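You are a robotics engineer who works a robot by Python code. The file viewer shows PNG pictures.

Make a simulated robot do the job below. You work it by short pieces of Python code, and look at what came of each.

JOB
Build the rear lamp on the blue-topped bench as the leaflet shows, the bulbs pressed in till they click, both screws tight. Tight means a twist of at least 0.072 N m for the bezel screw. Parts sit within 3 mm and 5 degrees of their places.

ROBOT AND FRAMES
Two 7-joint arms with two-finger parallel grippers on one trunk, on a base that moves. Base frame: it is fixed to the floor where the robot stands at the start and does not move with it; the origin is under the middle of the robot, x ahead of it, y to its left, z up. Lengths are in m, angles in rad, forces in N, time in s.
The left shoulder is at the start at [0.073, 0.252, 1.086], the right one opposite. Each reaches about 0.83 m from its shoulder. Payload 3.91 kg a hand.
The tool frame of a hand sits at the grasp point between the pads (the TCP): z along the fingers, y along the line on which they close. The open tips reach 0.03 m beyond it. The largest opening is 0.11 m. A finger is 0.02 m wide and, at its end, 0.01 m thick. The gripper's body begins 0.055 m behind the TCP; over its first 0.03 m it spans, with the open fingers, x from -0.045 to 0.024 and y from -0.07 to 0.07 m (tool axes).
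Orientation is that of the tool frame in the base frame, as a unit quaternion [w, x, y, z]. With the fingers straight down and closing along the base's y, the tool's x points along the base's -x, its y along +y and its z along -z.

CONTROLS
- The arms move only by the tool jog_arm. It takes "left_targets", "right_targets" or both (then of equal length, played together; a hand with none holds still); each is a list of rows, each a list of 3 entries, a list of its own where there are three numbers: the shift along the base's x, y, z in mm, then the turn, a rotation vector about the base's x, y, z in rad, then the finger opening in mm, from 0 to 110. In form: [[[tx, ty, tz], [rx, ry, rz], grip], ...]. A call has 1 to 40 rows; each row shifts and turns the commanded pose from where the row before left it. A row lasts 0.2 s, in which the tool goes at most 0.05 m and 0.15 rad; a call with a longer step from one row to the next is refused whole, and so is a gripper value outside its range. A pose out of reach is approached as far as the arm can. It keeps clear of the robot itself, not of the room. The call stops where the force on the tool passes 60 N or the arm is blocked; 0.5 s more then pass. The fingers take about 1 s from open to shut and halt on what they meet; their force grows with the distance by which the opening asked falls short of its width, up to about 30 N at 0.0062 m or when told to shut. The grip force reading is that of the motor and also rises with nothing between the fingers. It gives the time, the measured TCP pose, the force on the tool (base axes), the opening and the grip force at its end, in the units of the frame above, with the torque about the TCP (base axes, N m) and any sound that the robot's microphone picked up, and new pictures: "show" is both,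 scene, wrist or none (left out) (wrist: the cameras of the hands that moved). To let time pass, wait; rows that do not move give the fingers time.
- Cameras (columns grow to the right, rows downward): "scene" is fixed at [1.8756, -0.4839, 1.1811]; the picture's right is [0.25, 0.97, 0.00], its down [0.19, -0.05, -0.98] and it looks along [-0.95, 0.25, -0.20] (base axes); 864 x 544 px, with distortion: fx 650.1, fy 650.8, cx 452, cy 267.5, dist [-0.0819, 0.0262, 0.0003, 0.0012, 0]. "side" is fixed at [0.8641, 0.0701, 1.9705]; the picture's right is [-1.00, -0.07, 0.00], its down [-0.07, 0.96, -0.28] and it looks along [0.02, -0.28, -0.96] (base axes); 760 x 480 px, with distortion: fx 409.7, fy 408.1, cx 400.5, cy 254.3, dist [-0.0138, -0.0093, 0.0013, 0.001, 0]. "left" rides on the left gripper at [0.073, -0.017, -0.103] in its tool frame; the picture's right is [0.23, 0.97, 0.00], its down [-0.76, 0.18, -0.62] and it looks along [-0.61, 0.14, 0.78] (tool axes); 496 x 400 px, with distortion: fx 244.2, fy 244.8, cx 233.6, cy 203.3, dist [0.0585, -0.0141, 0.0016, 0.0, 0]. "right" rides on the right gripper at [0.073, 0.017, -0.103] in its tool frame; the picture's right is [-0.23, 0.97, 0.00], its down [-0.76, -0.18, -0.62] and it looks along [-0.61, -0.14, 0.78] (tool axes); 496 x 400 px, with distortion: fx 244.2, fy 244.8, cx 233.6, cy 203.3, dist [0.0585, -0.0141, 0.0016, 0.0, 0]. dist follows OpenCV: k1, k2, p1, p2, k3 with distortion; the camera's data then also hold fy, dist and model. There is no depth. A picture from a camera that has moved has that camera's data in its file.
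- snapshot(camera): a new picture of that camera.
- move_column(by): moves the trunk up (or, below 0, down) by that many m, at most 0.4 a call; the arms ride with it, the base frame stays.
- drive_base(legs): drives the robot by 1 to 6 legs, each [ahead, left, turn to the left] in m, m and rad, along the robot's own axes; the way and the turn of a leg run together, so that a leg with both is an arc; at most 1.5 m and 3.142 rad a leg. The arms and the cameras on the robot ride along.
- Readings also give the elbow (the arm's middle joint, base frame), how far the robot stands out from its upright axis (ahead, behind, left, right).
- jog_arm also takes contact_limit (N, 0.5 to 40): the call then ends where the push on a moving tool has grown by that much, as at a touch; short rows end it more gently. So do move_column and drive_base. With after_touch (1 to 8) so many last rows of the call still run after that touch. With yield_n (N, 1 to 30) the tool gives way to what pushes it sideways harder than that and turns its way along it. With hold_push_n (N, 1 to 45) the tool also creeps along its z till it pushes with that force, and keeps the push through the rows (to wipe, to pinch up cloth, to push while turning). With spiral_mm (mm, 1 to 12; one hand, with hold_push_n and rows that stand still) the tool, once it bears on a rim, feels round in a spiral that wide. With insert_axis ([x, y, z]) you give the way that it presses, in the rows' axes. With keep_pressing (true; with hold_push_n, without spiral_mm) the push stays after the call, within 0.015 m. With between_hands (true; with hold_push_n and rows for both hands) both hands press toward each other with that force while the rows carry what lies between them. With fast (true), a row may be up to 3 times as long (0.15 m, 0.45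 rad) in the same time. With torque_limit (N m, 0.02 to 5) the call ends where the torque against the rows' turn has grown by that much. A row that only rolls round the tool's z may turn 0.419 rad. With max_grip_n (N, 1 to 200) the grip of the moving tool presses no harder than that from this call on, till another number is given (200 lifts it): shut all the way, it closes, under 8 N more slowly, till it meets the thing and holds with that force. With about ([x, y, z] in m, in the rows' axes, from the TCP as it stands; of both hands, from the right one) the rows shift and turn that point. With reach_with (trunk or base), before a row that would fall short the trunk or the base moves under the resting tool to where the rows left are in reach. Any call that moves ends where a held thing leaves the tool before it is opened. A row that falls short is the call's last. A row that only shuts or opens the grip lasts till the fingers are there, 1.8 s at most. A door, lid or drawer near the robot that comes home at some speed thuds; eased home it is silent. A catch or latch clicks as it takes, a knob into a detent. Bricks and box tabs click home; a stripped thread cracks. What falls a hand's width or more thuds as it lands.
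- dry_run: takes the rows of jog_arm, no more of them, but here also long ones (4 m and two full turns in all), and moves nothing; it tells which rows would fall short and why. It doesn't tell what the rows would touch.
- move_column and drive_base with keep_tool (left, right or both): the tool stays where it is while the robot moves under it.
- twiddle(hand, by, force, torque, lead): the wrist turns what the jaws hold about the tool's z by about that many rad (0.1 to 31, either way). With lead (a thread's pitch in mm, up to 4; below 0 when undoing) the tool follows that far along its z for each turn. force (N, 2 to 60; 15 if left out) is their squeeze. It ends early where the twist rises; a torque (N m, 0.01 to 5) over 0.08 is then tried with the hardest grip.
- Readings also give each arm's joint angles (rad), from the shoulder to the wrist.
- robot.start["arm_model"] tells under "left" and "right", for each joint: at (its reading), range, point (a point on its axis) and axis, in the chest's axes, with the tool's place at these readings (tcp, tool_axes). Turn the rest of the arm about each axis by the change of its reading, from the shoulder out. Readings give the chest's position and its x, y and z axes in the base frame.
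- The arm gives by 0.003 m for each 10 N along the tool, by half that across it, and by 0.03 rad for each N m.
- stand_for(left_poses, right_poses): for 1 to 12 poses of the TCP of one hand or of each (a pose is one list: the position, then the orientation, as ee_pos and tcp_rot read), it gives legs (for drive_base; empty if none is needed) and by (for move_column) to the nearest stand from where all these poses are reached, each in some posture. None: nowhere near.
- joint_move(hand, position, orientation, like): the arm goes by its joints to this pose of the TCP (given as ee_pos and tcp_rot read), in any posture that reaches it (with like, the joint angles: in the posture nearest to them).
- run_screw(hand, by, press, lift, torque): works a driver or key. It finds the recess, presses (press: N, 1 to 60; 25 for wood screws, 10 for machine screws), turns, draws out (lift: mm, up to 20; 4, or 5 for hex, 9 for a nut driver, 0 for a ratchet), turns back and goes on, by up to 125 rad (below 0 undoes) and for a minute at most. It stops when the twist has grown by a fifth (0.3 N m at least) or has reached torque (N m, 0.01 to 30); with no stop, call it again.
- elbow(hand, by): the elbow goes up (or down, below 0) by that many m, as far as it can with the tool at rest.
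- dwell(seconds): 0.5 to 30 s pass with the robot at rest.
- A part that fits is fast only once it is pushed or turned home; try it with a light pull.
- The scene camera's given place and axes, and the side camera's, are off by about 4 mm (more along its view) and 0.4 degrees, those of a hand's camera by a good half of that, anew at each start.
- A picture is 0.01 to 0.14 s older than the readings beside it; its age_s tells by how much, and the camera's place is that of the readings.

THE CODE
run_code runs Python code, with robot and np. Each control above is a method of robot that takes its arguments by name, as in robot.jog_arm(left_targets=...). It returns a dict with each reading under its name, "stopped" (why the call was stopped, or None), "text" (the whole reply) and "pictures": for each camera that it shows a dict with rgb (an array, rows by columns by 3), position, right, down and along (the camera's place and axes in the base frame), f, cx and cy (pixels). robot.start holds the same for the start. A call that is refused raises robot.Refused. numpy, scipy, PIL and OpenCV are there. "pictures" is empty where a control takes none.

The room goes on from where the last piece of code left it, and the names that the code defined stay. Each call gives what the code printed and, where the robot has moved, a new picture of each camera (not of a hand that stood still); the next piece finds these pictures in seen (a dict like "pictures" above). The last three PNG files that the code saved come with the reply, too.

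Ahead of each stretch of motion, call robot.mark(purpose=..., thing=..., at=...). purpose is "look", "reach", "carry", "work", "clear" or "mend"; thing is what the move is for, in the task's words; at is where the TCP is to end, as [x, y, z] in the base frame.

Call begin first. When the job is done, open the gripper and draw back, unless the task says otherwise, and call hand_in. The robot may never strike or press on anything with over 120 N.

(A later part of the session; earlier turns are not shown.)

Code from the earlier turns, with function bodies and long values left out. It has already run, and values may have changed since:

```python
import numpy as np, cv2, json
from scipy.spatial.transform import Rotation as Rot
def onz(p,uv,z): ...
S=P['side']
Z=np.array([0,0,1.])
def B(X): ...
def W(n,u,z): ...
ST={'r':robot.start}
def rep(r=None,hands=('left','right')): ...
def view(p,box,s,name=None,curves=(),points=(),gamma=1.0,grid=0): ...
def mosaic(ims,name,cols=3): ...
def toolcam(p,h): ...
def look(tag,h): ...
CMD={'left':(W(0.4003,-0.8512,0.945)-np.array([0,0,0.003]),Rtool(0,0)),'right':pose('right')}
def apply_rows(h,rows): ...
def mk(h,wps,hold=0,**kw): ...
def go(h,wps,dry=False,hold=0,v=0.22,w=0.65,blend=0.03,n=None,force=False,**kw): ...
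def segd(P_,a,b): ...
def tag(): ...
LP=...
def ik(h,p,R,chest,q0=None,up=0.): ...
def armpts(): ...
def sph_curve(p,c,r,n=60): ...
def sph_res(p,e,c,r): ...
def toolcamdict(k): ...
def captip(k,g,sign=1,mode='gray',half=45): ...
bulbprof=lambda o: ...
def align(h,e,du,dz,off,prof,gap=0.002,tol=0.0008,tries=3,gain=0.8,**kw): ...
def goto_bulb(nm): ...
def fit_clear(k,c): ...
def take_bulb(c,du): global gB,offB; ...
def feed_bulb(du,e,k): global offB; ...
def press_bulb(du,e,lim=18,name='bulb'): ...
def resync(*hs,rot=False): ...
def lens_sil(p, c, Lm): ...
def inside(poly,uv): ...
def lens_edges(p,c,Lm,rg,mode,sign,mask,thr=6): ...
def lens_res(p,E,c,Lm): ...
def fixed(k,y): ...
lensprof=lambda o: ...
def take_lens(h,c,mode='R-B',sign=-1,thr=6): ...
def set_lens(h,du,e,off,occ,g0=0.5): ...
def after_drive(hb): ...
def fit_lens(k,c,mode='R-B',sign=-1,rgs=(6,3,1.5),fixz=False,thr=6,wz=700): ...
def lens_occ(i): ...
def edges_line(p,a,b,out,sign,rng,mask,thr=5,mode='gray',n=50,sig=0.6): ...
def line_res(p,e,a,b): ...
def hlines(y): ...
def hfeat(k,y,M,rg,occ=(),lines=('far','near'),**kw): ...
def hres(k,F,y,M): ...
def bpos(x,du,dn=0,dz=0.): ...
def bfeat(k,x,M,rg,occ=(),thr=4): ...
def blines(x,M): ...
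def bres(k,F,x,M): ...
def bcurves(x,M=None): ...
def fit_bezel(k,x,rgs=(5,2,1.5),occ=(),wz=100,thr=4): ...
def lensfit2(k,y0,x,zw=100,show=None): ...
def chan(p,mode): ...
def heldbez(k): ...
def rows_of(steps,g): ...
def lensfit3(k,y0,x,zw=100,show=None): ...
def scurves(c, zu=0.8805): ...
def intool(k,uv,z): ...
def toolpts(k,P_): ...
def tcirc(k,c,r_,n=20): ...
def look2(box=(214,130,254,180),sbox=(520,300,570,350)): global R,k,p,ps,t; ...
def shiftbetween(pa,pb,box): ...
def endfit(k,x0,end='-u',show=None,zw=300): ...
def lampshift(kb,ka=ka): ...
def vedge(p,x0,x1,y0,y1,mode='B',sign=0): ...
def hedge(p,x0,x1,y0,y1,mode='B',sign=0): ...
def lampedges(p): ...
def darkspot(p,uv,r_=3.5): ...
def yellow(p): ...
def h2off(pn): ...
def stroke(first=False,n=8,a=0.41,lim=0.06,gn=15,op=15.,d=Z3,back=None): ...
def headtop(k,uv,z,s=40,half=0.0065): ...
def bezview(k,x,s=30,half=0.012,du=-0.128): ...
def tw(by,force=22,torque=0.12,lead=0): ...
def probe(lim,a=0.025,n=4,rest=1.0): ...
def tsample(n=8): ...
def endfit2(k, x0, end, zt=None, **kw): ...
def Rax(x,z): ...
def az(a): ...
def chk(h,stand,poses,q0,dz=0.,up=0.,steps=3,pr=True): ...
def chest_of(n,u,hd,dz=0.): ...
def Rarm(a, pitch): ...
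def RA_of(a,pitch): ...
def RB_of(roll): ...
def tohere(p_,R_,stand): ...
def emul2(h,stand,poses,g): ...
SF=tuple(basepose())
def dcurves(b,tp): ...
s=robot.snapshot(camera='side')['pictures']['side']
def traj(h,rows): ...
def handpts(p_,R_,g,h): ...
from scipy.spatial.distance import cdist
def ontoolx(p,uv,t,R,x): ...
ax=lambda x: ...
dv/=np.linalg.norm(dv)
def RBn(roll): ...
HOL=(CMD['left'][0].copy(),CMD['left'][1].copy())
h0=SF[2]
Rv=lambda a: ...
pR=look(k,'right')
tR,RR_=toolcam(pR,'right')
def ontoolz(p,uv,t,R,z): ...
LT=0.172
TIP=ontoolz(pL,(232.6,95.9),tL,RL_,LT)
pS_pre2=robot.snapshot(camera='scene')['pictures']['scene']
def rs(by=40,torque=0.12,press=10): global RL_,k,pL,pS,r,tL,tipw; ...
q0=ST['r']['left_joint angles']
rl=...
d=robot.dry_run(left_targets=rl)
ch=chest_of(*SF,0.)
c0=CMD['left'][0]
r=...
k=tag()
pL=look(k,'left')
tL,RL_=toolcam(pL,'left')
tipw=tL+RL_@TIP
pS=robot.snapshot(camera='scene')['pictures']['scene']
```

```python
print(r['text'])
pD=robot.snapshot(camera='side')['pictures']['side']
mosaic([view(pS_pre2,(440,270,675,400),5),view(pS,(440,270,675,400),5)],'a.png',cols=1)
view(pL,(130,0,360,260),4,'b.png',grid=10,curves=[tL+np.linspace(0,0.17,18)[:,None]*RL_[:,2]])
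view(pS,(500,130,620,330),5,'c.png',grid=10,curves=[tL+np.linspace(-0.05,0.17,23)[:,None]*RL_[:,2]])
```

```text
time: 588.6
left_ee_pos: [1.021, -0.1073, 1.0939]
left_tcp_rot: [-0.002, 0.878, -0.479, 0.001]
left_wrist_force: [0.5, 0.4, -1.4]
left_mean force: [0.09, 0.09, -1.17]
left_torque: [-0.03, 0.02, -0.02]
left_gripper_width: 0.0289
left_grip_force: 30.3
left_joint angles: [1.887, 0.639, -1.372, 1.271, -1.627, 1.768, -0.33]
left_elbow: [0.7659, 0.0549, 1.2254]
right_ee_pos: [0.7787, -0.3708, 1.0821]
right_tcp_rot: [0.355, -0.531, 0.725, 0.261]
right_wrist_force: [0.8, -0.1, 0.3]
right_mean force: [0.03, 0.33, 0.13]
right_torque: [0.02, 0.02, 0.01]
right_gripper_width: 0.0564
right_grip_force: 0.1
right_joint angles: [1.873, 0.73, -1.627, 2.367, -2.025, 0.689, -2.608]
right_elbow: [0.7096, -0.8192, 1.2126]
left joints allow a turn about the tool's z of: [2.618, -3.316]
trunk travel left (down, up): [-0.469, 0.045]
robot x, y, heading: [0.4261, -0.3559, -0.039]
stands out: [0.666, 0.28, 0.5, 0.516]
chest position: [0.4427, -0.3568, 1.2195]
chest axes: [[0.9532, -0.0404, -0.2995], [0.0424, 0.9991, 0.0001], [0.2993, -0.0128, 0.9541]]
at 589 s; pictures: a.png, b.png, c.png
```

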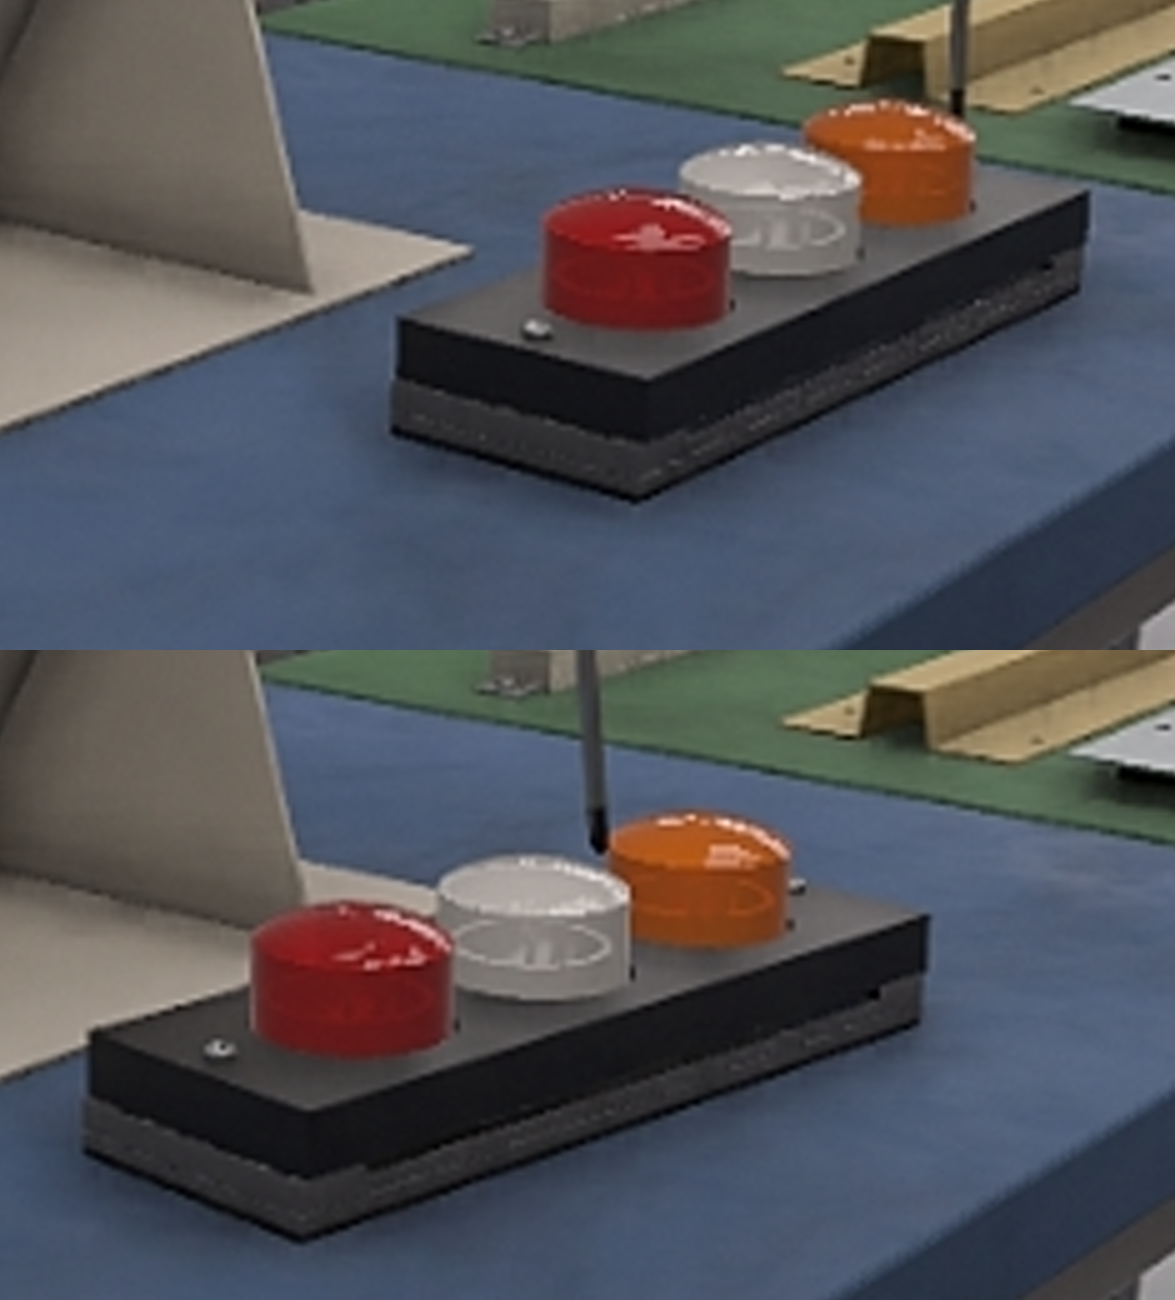

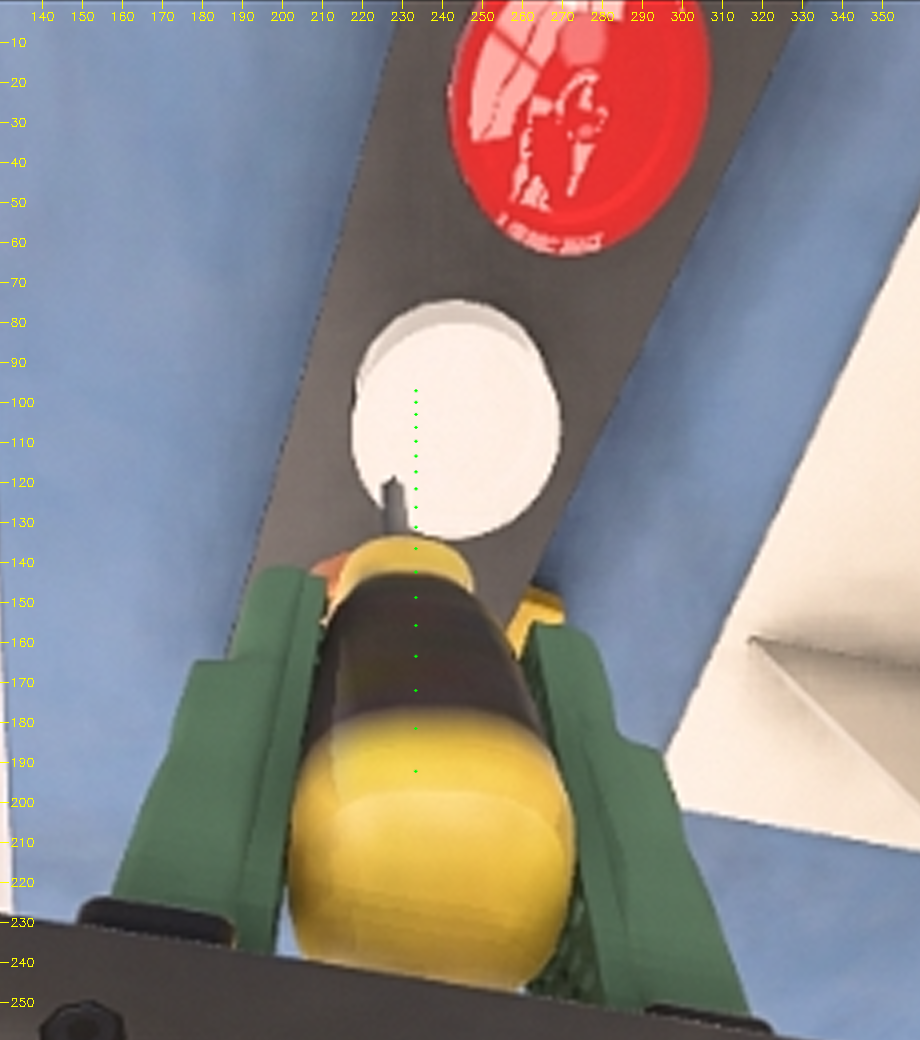

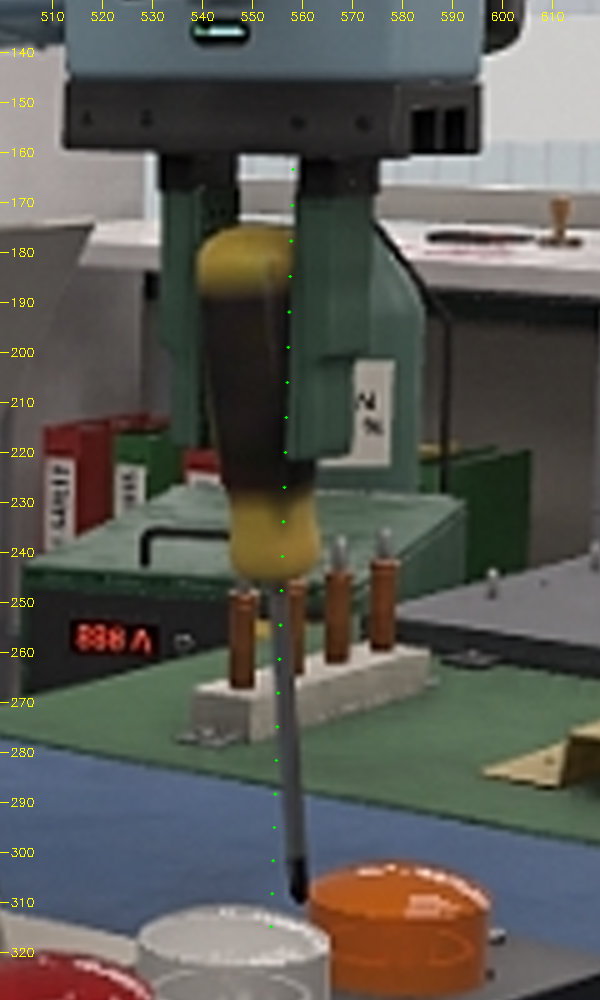

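```python
def lamp_pts(ps,uvs,z=0.8887): return np.array([B(onz(ps,uv,z)) for uv in uvs])
cv=lambda x,y,off=0: (440+(x+0.5)/5-0.5,270+(y-off+0.5)/5-0.5)
old=lamp_pts(pS_pre2,[cv(398,319),cv(650,380),cv(1089,192)]);new=lamp_pts(pS,[cv(90,1032,650),cv(308,1110,650),cv(930,915,650)])
print(old,new,sep='\n')
so=lamp_pts(pS_pre2,[cv(537,327)],0.8912);sn=lamp_pts(pS,[cv(219,1048,650),cv(797,886,650)],0.8912);print(so,sn)
# hand camera: bezel's long edges
for uv in[(228,0),(209,75),(189,155),(328,0),(293,75),(260,150)]: print(uv,B(onz(pL,uv,0.8887)))
print('clear lens',B(onz(pL,(243.5,107.5),0.914)),'red',B(onz(pL,(274,22),0.914)))
print('tip',ontoolz(pL,(227.6,120.3),tL,RL_,0.169))
view(pD,(280,220,460,400),5,'a.png',grid=10)
```

```text
[[ 0.7544 -0.6668  0.8887]
 [ 0.8421 -0.6652  0.8887]
 [ 0.8441 -0.3886  0.8887]]
[[ 0.7259 -0.7734  0.8887]
 [ 0.8115 -0.7825  0.8887]
 [ 0.8458 -0.5069  0.8887]]
[[ 0.7944 -0.652   0.8912]] [[ 0.7665 -0.7652  0.8912]
 [ 0.8013 -0.5135  0.8912]]
(228, 0) [ 0.823  -0.7187  0.8887]
(209, 75) [ 0.8305 -0.6527  0.8887]
(189, 155) [ 0.8414 -0.5492  0.8887]
(328, 0) [ 0.7309 -0.7394  0.8887]
(293, 75) [ 0.739  -0.6738  0.8887]
(260, 150) [ 0.7482 -0.5788  0.8887]
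clear lens [ 0.7867 -0.6352  0.914 ] red [ 0.7785 -0.7134  0.914 ]
tip [-0.0248 -0.001   0.169 ]
at 589 s; pictures: a.png
```

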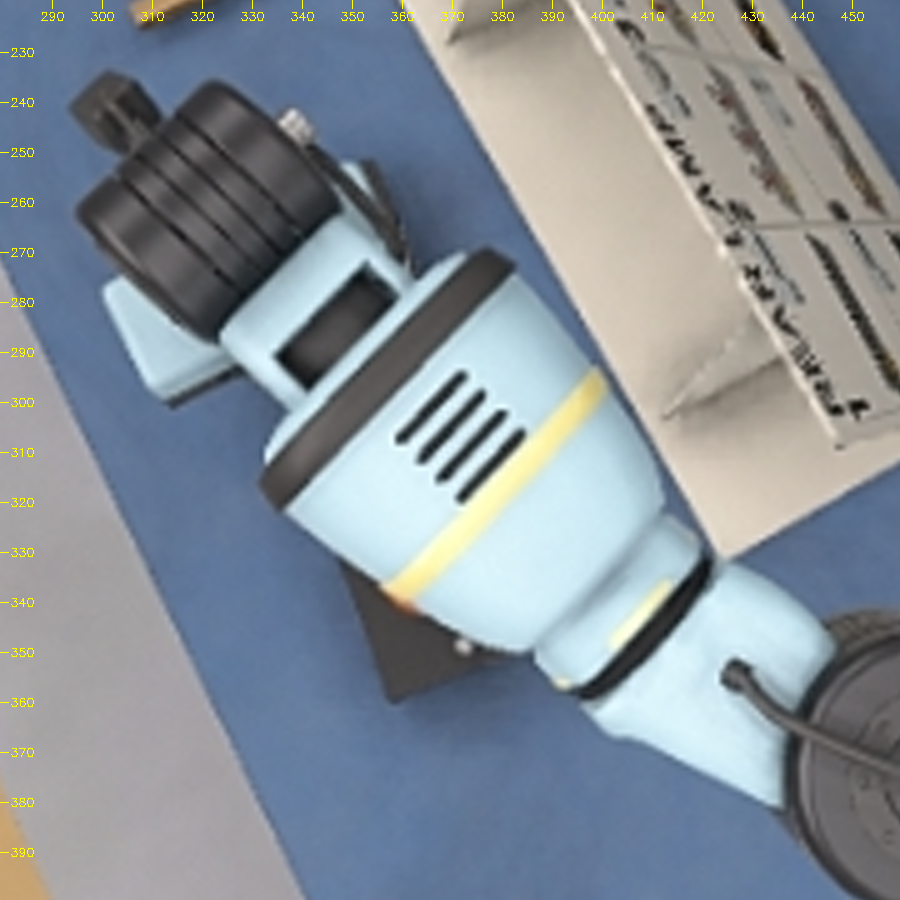

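```python
q0=ST['r']['left_joint angles']
for dz in(0,0.04):
  ch=chest_of(*SF,dz)
  for name,P_ in(('h1new',W(0.7706,-0.759,1.06)),):
    for up in(0.08,0.04,0,-0.04,-0.08,-0.12):
        q,er,J=ik('left',P_,Rv(90),ch,q0,up);Jb=np.array([B(j) for j in J])
        print(dz,name,up,'err %.3f'%er,'elb',Jb[3].round(3),'wr',Jb[5].round(3),'upper %.3f fore %.3f'%(segd(LP,Jb[1],Jb[3]),segd(LP,Jb[3],Jb[5])),'q',q.round(2))
```

```text
0 h1new 0.08 err 0.000 elb [ 0.626 -0.493  1.311] wr [ 0.771 -0.759  1.25 ] upper 0.184 fore 0.178 q [ 2.25  0.2  -2.29  0.96 -0.89  1.31 -0.42]
0 h1new 0.04 err 0.000 elb [ 0.644 -0.478  1.271] wr [ 0.771 -0.759  1.25 ] upper 0.149 fore 0.155 q [ 2.1   0.28 -1.91  0.96 -1.24  1.47 -0.33]
0 h1new 0 err 0.000 elb [ 0.651 -0.475  1.231] wr [ 0.771 -0.759  1.25 ] upper 0.113 fore 0.117 q [ 1.95  0.31 -1.56  0.96 -1.54  1.63 -0.3 ]
0 h1new -0.04 err 0.000 elb [ 0.648 -0.482  1.191] wr [ 0.771 -0.759  1.25 ] upper 0.075 fore 0.077 q [ 1.79  0.28 -1.21  0.96 -1.84  1.79 -0.32]
0 h1new -0.08 err 0.000 elb [ 0.633 -0.501  1.151] wr [ 0.771 -0.759  1.25 ] upper 0.035 fore 0.035 q [ 1.64  0.19 -0.83  0.96 -2.2   1.96 -0.41]
0 h1new -0.12 err 0.001 elb [ 0.626 -0.509  1.136] wr [ 0.77  -0.757  1.249] upper 0.019 fore 0.019 q [ 1.59  0.15 -0.69  0.98 -2.35  2.01 -0.45]
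0.04 h1new 0.08 err 0.000 elb [ 0.631 -0.495  1.33 ] wr [ 0.771 -0.759  1.25 ] upper 0.205 fore 0.187 q [ 2.19  0.2  -2.29  0.97 -0.93  1.25 -0.41]
0.04 h1new 0.04 err 0.000 elb [ 0.647 -0.479  1.29 ] wr [ 0.771 -0.759  1.25 ] upper 0.170 fore 0.171 q [ 2.04  0.29 -1.91  0.97 -1.28  1.41 -0.32]
0.04 h1new 0 err 0.000 elb [ 0.652 -0.474  1.25 ] wr [ 0.771 -0.759  1.25 ] upper 0.134 fore 0.135 q [ 1.88  0.31 -1.57  0.97 -1.57  1.57 -0.3 ]
0.04 h1new -0.04 err 0.000 elb [ 0.647 -0.479  1.21 ] wr [ 0.771 -0.759  1.25 ] upper 0.095 fore 0.095 q [ 1.73  0.29 -1.23  0.97 -1.86  1.73 -0.32]
0.04 h1new -0.08 err 0.000 elb [ 0.631 -0.495  1.17 ] wr [ 0.771 -0.759  1.25 ] upper 0.053 fore 0.053 q [ 1.58  0.2  -0.85  0.97 -2.21  1.89 -0.41]
0.04 h1new -0.12 err 0.001 elb [ 0.608 -0.519  1.142] wr [ 0.77  -0.758  1.25 ] upper 0.031 fore 0.031 q [ 1.47  0.08 -0.52  0.98 -2.58  2.01 -0.54]
at 589 s; pictures: none, as the robot has not moved
```

```python
RY=Rot.from_euler('y',9.3,degrees=True).as_matrix();PV=np.array([0,0,0.014])
def virt(P_,R_): Rt=R_@RY;return (P_+R_@PV-Rt@PV,Rt,None)
def clear(rl,g=29,tilt=True,gR=56,pr=False):
    Rh=handpts(CMD['right'][0],CMD['right'][1],gR,'right');o=[]
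    for pl,Rl,gl in traj('left',rl):
        L_=handpts(pl,Rl,max(g,gl),'left');zz=np.linspace(0.03,LT,30);D_=pl+np.c_[(-0.163*(zz-0.014) if tilt else 0*zz),0*zz,zz]@Rl.T
        LB=np.array([B(x) for x in L_]);DBp=np.array([B(x) for x in D_])
        o.append((cdist(L_,Rh).min(),cdist(Rh,D_).min(),cdist(LB,LP).min(),cdist(DBp,LP).min()))
        if pr: print(B(pl),'L-R %.3f R-drv %.3f L-leaf %.3f drv-leaf %.3f'%o[-1],DBp[-1].round(3))
    print('min L-R, R-drv, L-leaf, drv-leaf',np.min(o,0),len(rl),robot.dry_run(left_targets=rl)['text'])
Hp=HOL[0]-RR_[:,2]*0.003      # collar 3 mm deeper between the right pads than before
c0=CMD['left'][0]
wl=[(c0+0.04*Z,None,None),virt(W(0.69,-0.41,1.17),Rv(h0+80)),virt(W(0.54,-0.43,1.22),Rv(h0+40)),virt(W(0.515,-0.58,1.215),Rv(h0+5)),virt(Hp-dv*0.05,HOL[1])]
clear(mk('left',wl+[virt(Hp,HOL[1])],blend=0.025),pr=True)
```

```text
[ 0.7975 -0.6457  1.1089] L-R 0.254 R-drv 0.313 L-leaf 0.111 drv-leaf 0.175 [ 0.797 -0.62   0.937]
[ 0.7918 -0.6329  1.1324] L-R 0.262 R-drv 0.313 L-leaf 0.118 drv-leaf 0.165 [ 0.792 -0.608  0.96 ]
[ 0.7759 -0.5974  1.1397] L-R 0.270 R-drv 0.314 L-leaf 0.110 drv-leaf 0.149 [ 0.777 -0.577  0.967]
[ 0.7594 -0.5604  1.1456] L-R 0.287 R-drv 0.319 L-leaf 0.103 drv-leaf 0.132 [ 0.761 -0.544  0.972]
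[ 0.7429 -0.5234  1.1515] L-R 0.306 R-drv 0.329 L-leaf 0.086 drv-leaf 0.116 [ 0.745 -0.512  0.978]
[ 0.7264 -0.4863  1.1574] L-R 0.320 R-drv 0.339 L-leaf 0.071 drv-leaf 0.099 [ 0.728 -0.479  0.984]
[ 0.7099 -0.4493  1.1633] L-R 0.334 R-drv 0.349 L-leaf 0.065 drv-leaf 0.086 [ 0.71  -0.446  0.989]
[ 0.6923 -0.4167  1.1695] L-R 0.348 R-drv 0.357 L-leaf 0.079 drv-leaf 0.087 [ 0.691 -0.418  0.996]
[ 0.6677 -0.4118  1.1778] L-R 0.336 R-drv 0.345 L-leaf 0.066 drv-leaf 0.075 [ 0.666 -0.413  1.004]
[ 0.6409 -0.4157  1.1868] L-R 0.315 R-drv 0.325 L-leaf 0.054 drv-leaf 0.061 [ 0.639 -0.417  1.013]
[ 0.6141 -0.4195  1.1958] L-R 0.299 R-drv 0.308 L-leaf 0.059 drv-leaf 0.057 [ 0.612 -0.42   1.022]
[ 0.5873 -0.4233  1.2047] L-R 0.284 R-drv 0.291 L-leaf 0.069 drv-leaf 0.053 [ 0.585 -0.424  1.031]
[ 0.5605 -0.4272  1.2137] L-R 0.273 R-drv 0.276 L-leaf 0.090 drv-leaf 0.053 [ 0.558 -0.428  1.04 ]
[ 0.5414 -0.4406  1.2191] L-R 0.252 R-drv 0.257 L-leaf 0.107 drv-leaf 0.053 [ 0.539 -0.441  1.045]
[ 0.5354 -0.4706  1.2185] L-R 0.226 R-drv 0.227 L-leaf 0.112 drv-leaf 0.044 [ 0.533 -0.47   1.045]
[ 0.5302 -0.5016  1.2174] L-R 0.202 R-drv 0.197 L-leaf 0.111 drv-leaf 0.048 [ 0.528 -0.501  1.044]
[ 0.5251 -0.5327  1.2164] L-R 0.176 R-drv 0.167 L-leaf 0.112 drv-leaf 0.052 [ 0.523 -0.532  1.043]
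[ 0.5199 -0.5636  1.2154] L-R 0.150 R-drv 0.137 L-leaf 0.113 drv-leaf 0.055 [ 0.518 -0.563  1.041]
[ 0.5167 -0.5893  1.2097] L-R 0.129 R-drv 0.107 L-leaf 0.111 drv-leaf 0.060 [ 0.509 -0.594  1.036]
[ 0.5159 -0.6084  1.1985] L-R 0.113 R-drv 0.078 L-leaf 0.106 drv-leaf 0.067 [ 0.496 -0.627  1.027]
[ 0.5152 -0.6273  1.1872] L-R 0.097 R-drv 0.051 L-leaf 0.098 drv-leaf 0.075 [ 0.481 -0.658  1.019]
[ 0.5144 -0.6463  1.1758] L-R 0.082 R-drv 0.029 L-leaf 0.078 drv-leaf 0.085 [ 0.467 -0.688  1.014]
[ 0.5137 -0.6653  1.1645] L-R 0.068 R-drv 0.018 L-leaf 0.058 drv-leaf 0.096 [ 0.452 -0.717  1.01 ]
[ 0.5108 -0.6838  1.1503] L-R 0.053 R-drv 0.027 L-leaf 0.038 drv-leaf 0.108 [ 0.435 -0.744  1.006]
[ 0.4987 -0.6974  1.125 ] L-R 0.033 R-drv 0.027 L-leaf 0.030 drv-leaf 0.107 [ 0.422 -0.758  0.981]
[ 0.4913 -0.7035  1.111 ] L-R 0.021 R-drv 0.027 L-leaf 0.027 drv-leaf 0.106 [ 0.415 -0.764  0.967]
min L-R, R-drv, L-leaf, drv-leaf [0.021  0.0184 0.0275 0.0443] 26 every row is in reach
at 589 s; pictures: scene, side
```

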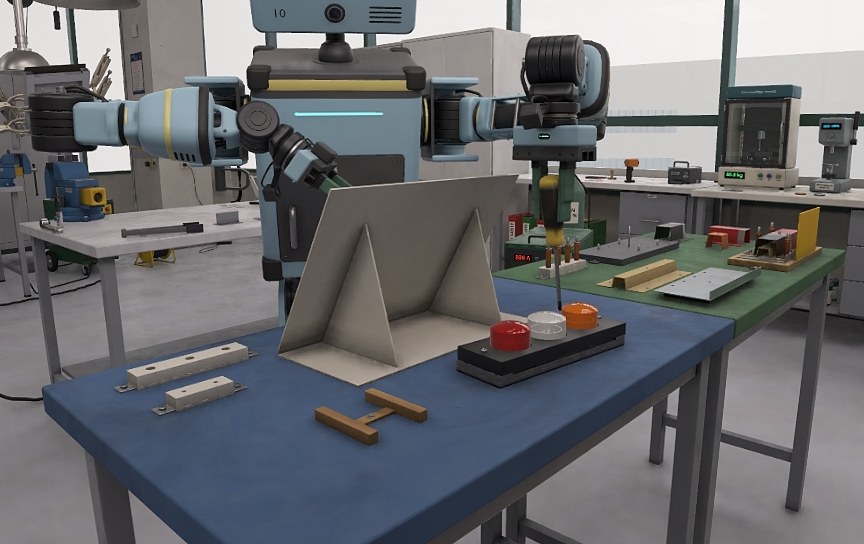

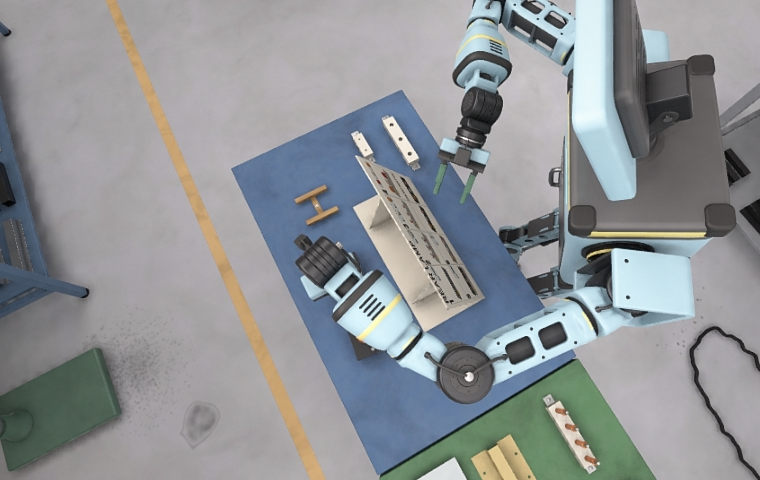

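```python
wl[-1]=virt(Hp-dv*0.065,HOL[1]);wl[0]=(c0+0.045*Z,None,None)
wl2=wl+[virt(Hp,HOL[1])]
clear(mk('left',wl2,blend=0.02,v=0.2))
robot.mark(purpose='mend',thing='screwdriver (to the right hand, to free the left for the lamp)',at=[float(v) for v in wl2[-1][0]])
r=go('left',wl2,v=0.2,blend=0.02,hold=3)
def hoview():
    global k,pL,pR,tL,RL_,tR,RR_
    k=tag();pL=look(k,'left');pR=look(k,'right')
    tL,RL_=toolcam(pL,'left');tR,RR_=toolcam(pR,'right')
    print('left in right frame',RR_.T@(tL-tR),'z',RR_.T@RL_[:,2])
    axR=tR+np.array([[x,0,0.021+0.0653*x] for x in np.linspace(-0.08,0.12,41)])@RR_.T
    view(pL,(130,40,360,280),4,'a.png',curves=[axR,tL+np.linspace(0,0.17,18)[:,None]*RL_[:,2]],grid=10)
    view(pR,(130,0,360,280),3.5,'b.png',curves=[axR],grid=10)
hoview()
```

```text
min L-R, R-drv, L-leaf, drv-leaf [0.021  0.0222 0.0275 0.0459] 27 every row is in reach
t 594.7 stopped: None | base [  0.1649  -0.5301 -35.0845] chest [ 0.1778 -0.5407  1.2215]
  left tcp [ 0.4944 -0.7029  1.1124] (-50.68, -10.62, -34.17) w 0.0289 gf 30.4 F [ 0.9 -0.6 -0.8] T [ 0.028 -0.03   0.   ] elb [ 0.673 -0.37   1.196] q [1.785, 0.632, -1.304, 1.958, -1.122, 1.358, -2.135]
  >> left_mean force : [0.4, -0.05, -0.77]
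  >> right_mean force : [0.62, -0.3, -0.17]
  >> left joints allow a turn about the tool's z of : [0.873, -6.109]
   cam-derived tcp [ 0.4931 -0.7032  1.1118] (-50.6, -10.88, -34.11) | cmd [ 0.4913 -0.7035  1.111 ] (-50.25, -11.23, -34.13)
   cam-derived tcp [ 0.4533 -0.7323  1.082 ] (39.74, 52.12, 0.04) | cmd [ 0.4525 -0.7315  1.0817] (39.92, 52.0, 0.0)
left in right frame [-0.0538 -0.003   0.0205] z [0.9849 0.16   0.0657]
at 595 s; pictures: scene, left, side, a.png, b.png
```

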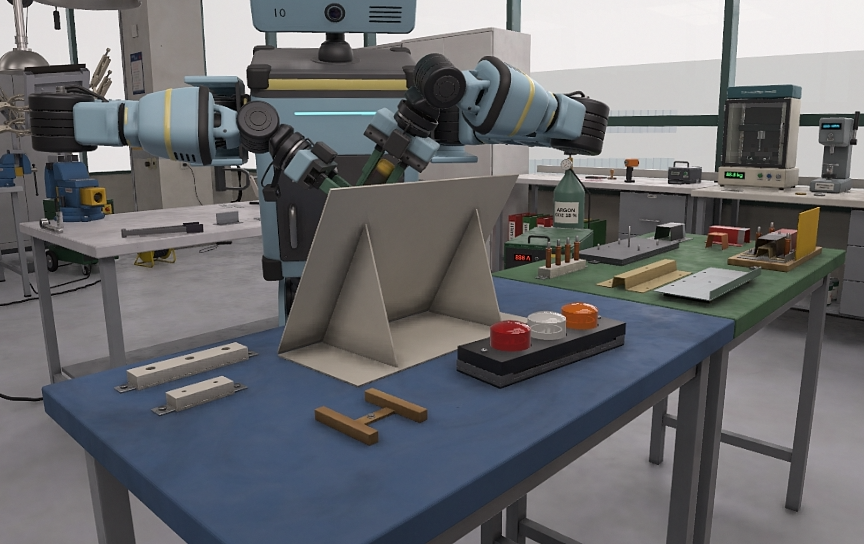

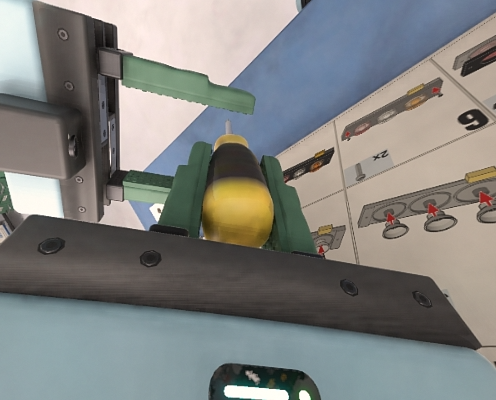

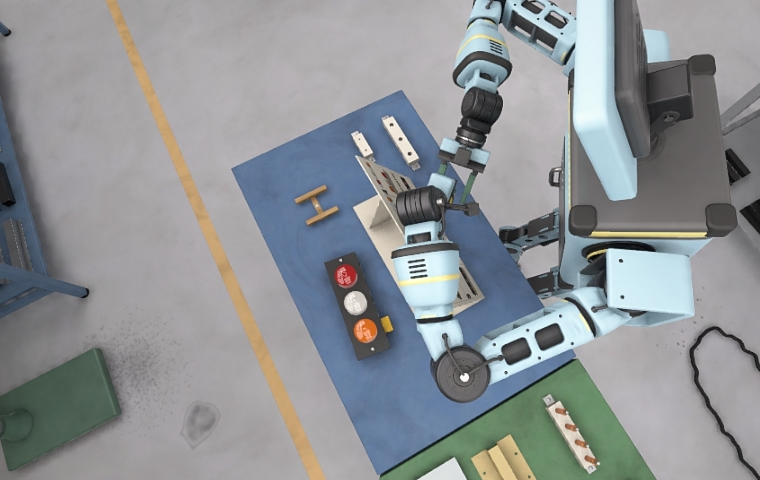

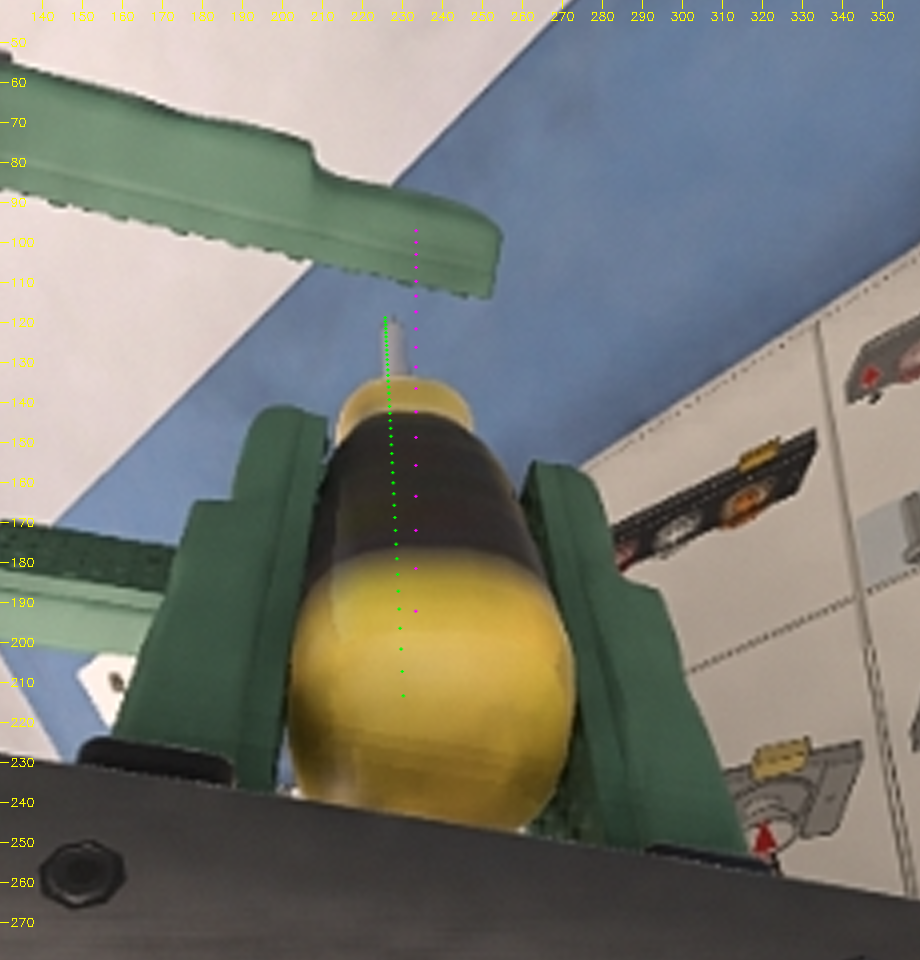

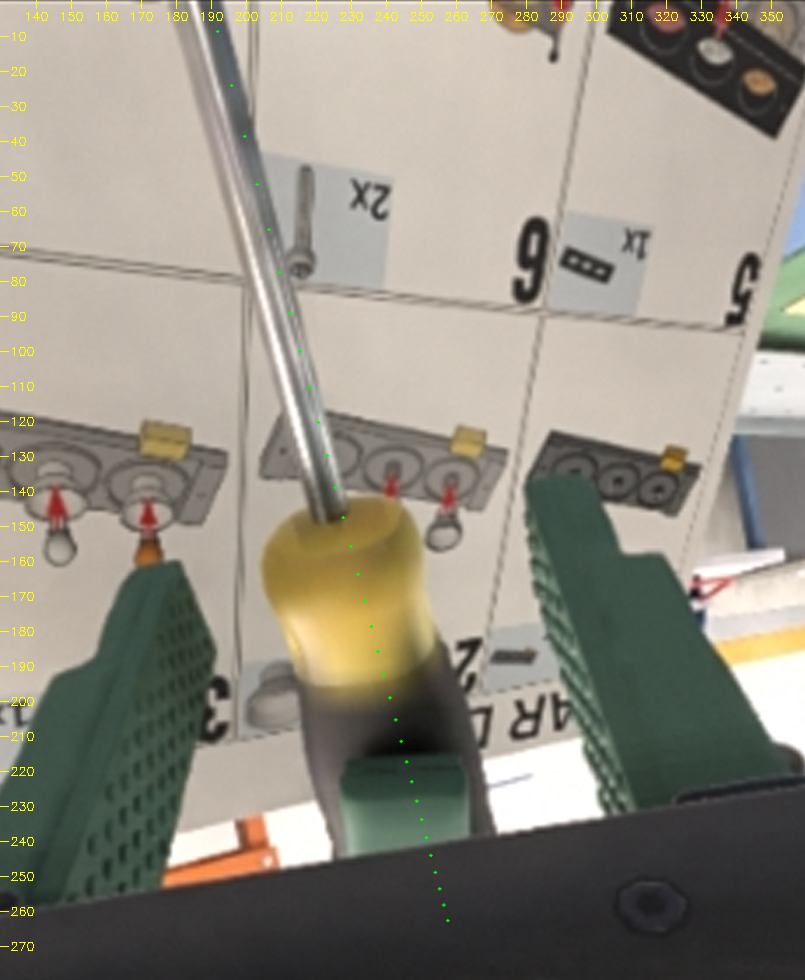

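```python
d_=RR_@np.array([-0.002,-0.0014,0.002])
rows=[[[float(v) for v in d_*1000],[0,0,0],48.],[[0,0,0],[0,0,0],40.],[[0,0,0],[0,0,0],0.],[[0,0,0],[0,0,0],0.]]
r=robot.jog_arm(right_targets=rows,max_grip_n=200);apply_rows('right',rows);rep(r)
hoview()
```

```text
t 595.9 stopped: None | base [  0.1649  -0.5301 -35.0845] chest [ 0.1778 -0.5407  1.2214]
  left tcp [ 0.4944 -0.7028  1.1124] (-50.68, -10.62, -34.17) w 0.0289 gf 29.6 F [ 1.1  0.  -0.1] T [ 0.034 -0.058 -0.01 ] elb [ 0.673 -0.37   1.196] q [1.785, 0.632, -1.304, 1.958, -1.122, 1.358, -2.135]
  right tcp [ 0.4566 -0.7317  1.0821] (39.63, 52.24, 0.08) w 0.0266 gf 30.1 F [-0.2  0.   0.6] T [-0.041 -0.009  0.03 ] elb [ 0.158 -1.074  1.211] q [1.869, 0.719, -1.625, 2.354, -2.019, 0.689, -2.613]
  >> left_mean force : [0.4, 0.1, -0.76]
  >> right_mean force : [-0.29, 0.25, 0.38]
  >> right joints allow a turn about the tool's z of : [6.283, -1.396]
   cam-derived tcp [ 0.4932 -0.7031  1.1118] (-50.6, -10.87, -34.1) | cmd [ 0.4913 -0.7035  1.111 ] (-50.25, -11.23, -34.13)
   cam-derived tcp [ 0.4577 -0.7324  1.0822] (39.85, 52.14, 0.09) | cmd [ 0.4556 -0.7308  1.082 ] (39.92, 52.0, 0.0)
left in right frame [-0.0516 -0.0002  0.0181] z [0.9849 0.1601 0.0659]
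at 596 s; pictures: scene, right, side, a.png, b.png
```

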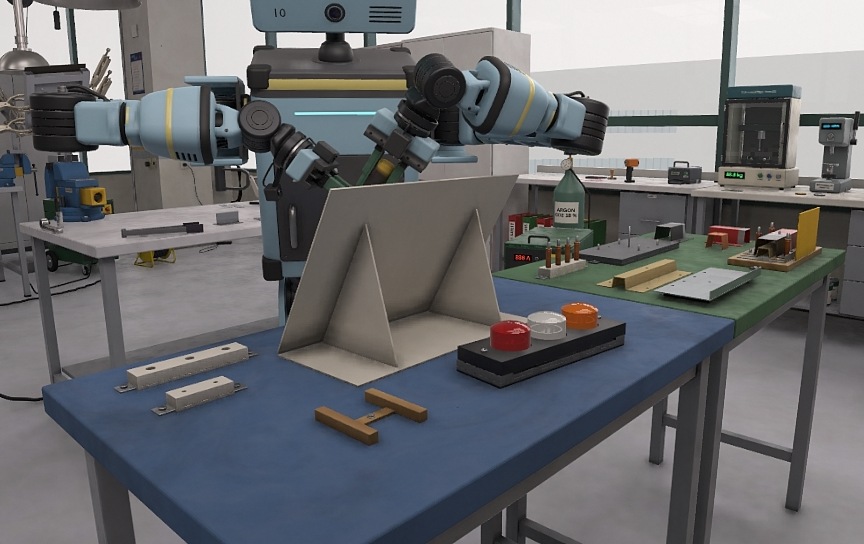

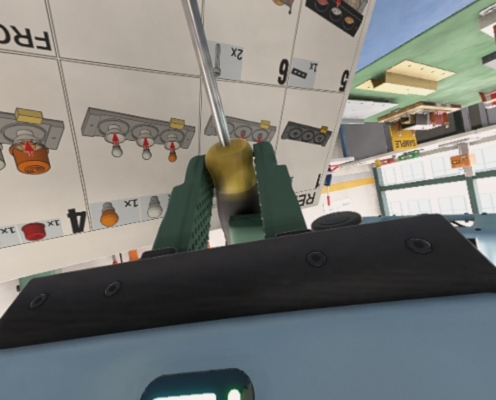

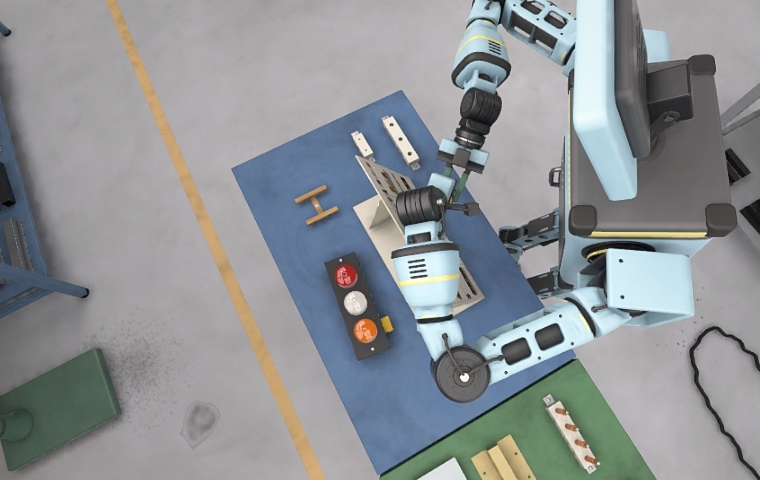

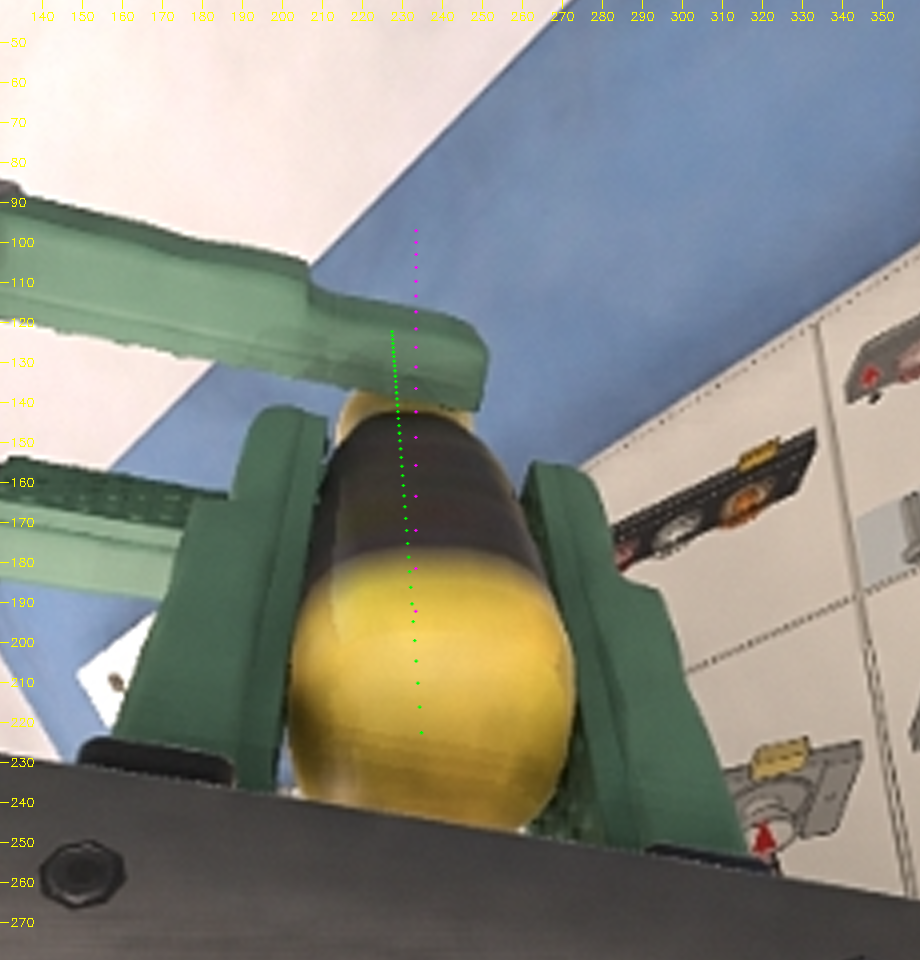

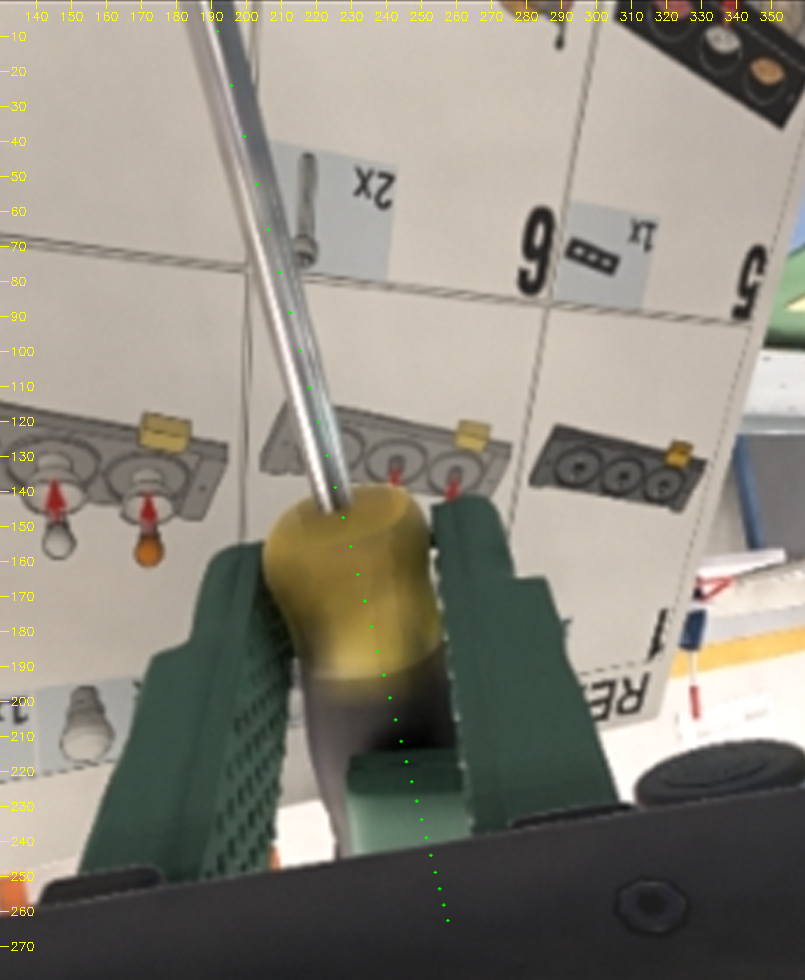

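```python
pD=robot.snapshot(camera='side')['pictures']['side']
box=(305,240,425,420)
mosaic([view(S,box,4.4,grid=20),view(s,box,4.4,grid=20),view(pD,box,4.4,grid=20)],'a.png')
```

```text
at 596 s; pictures: a.png
```

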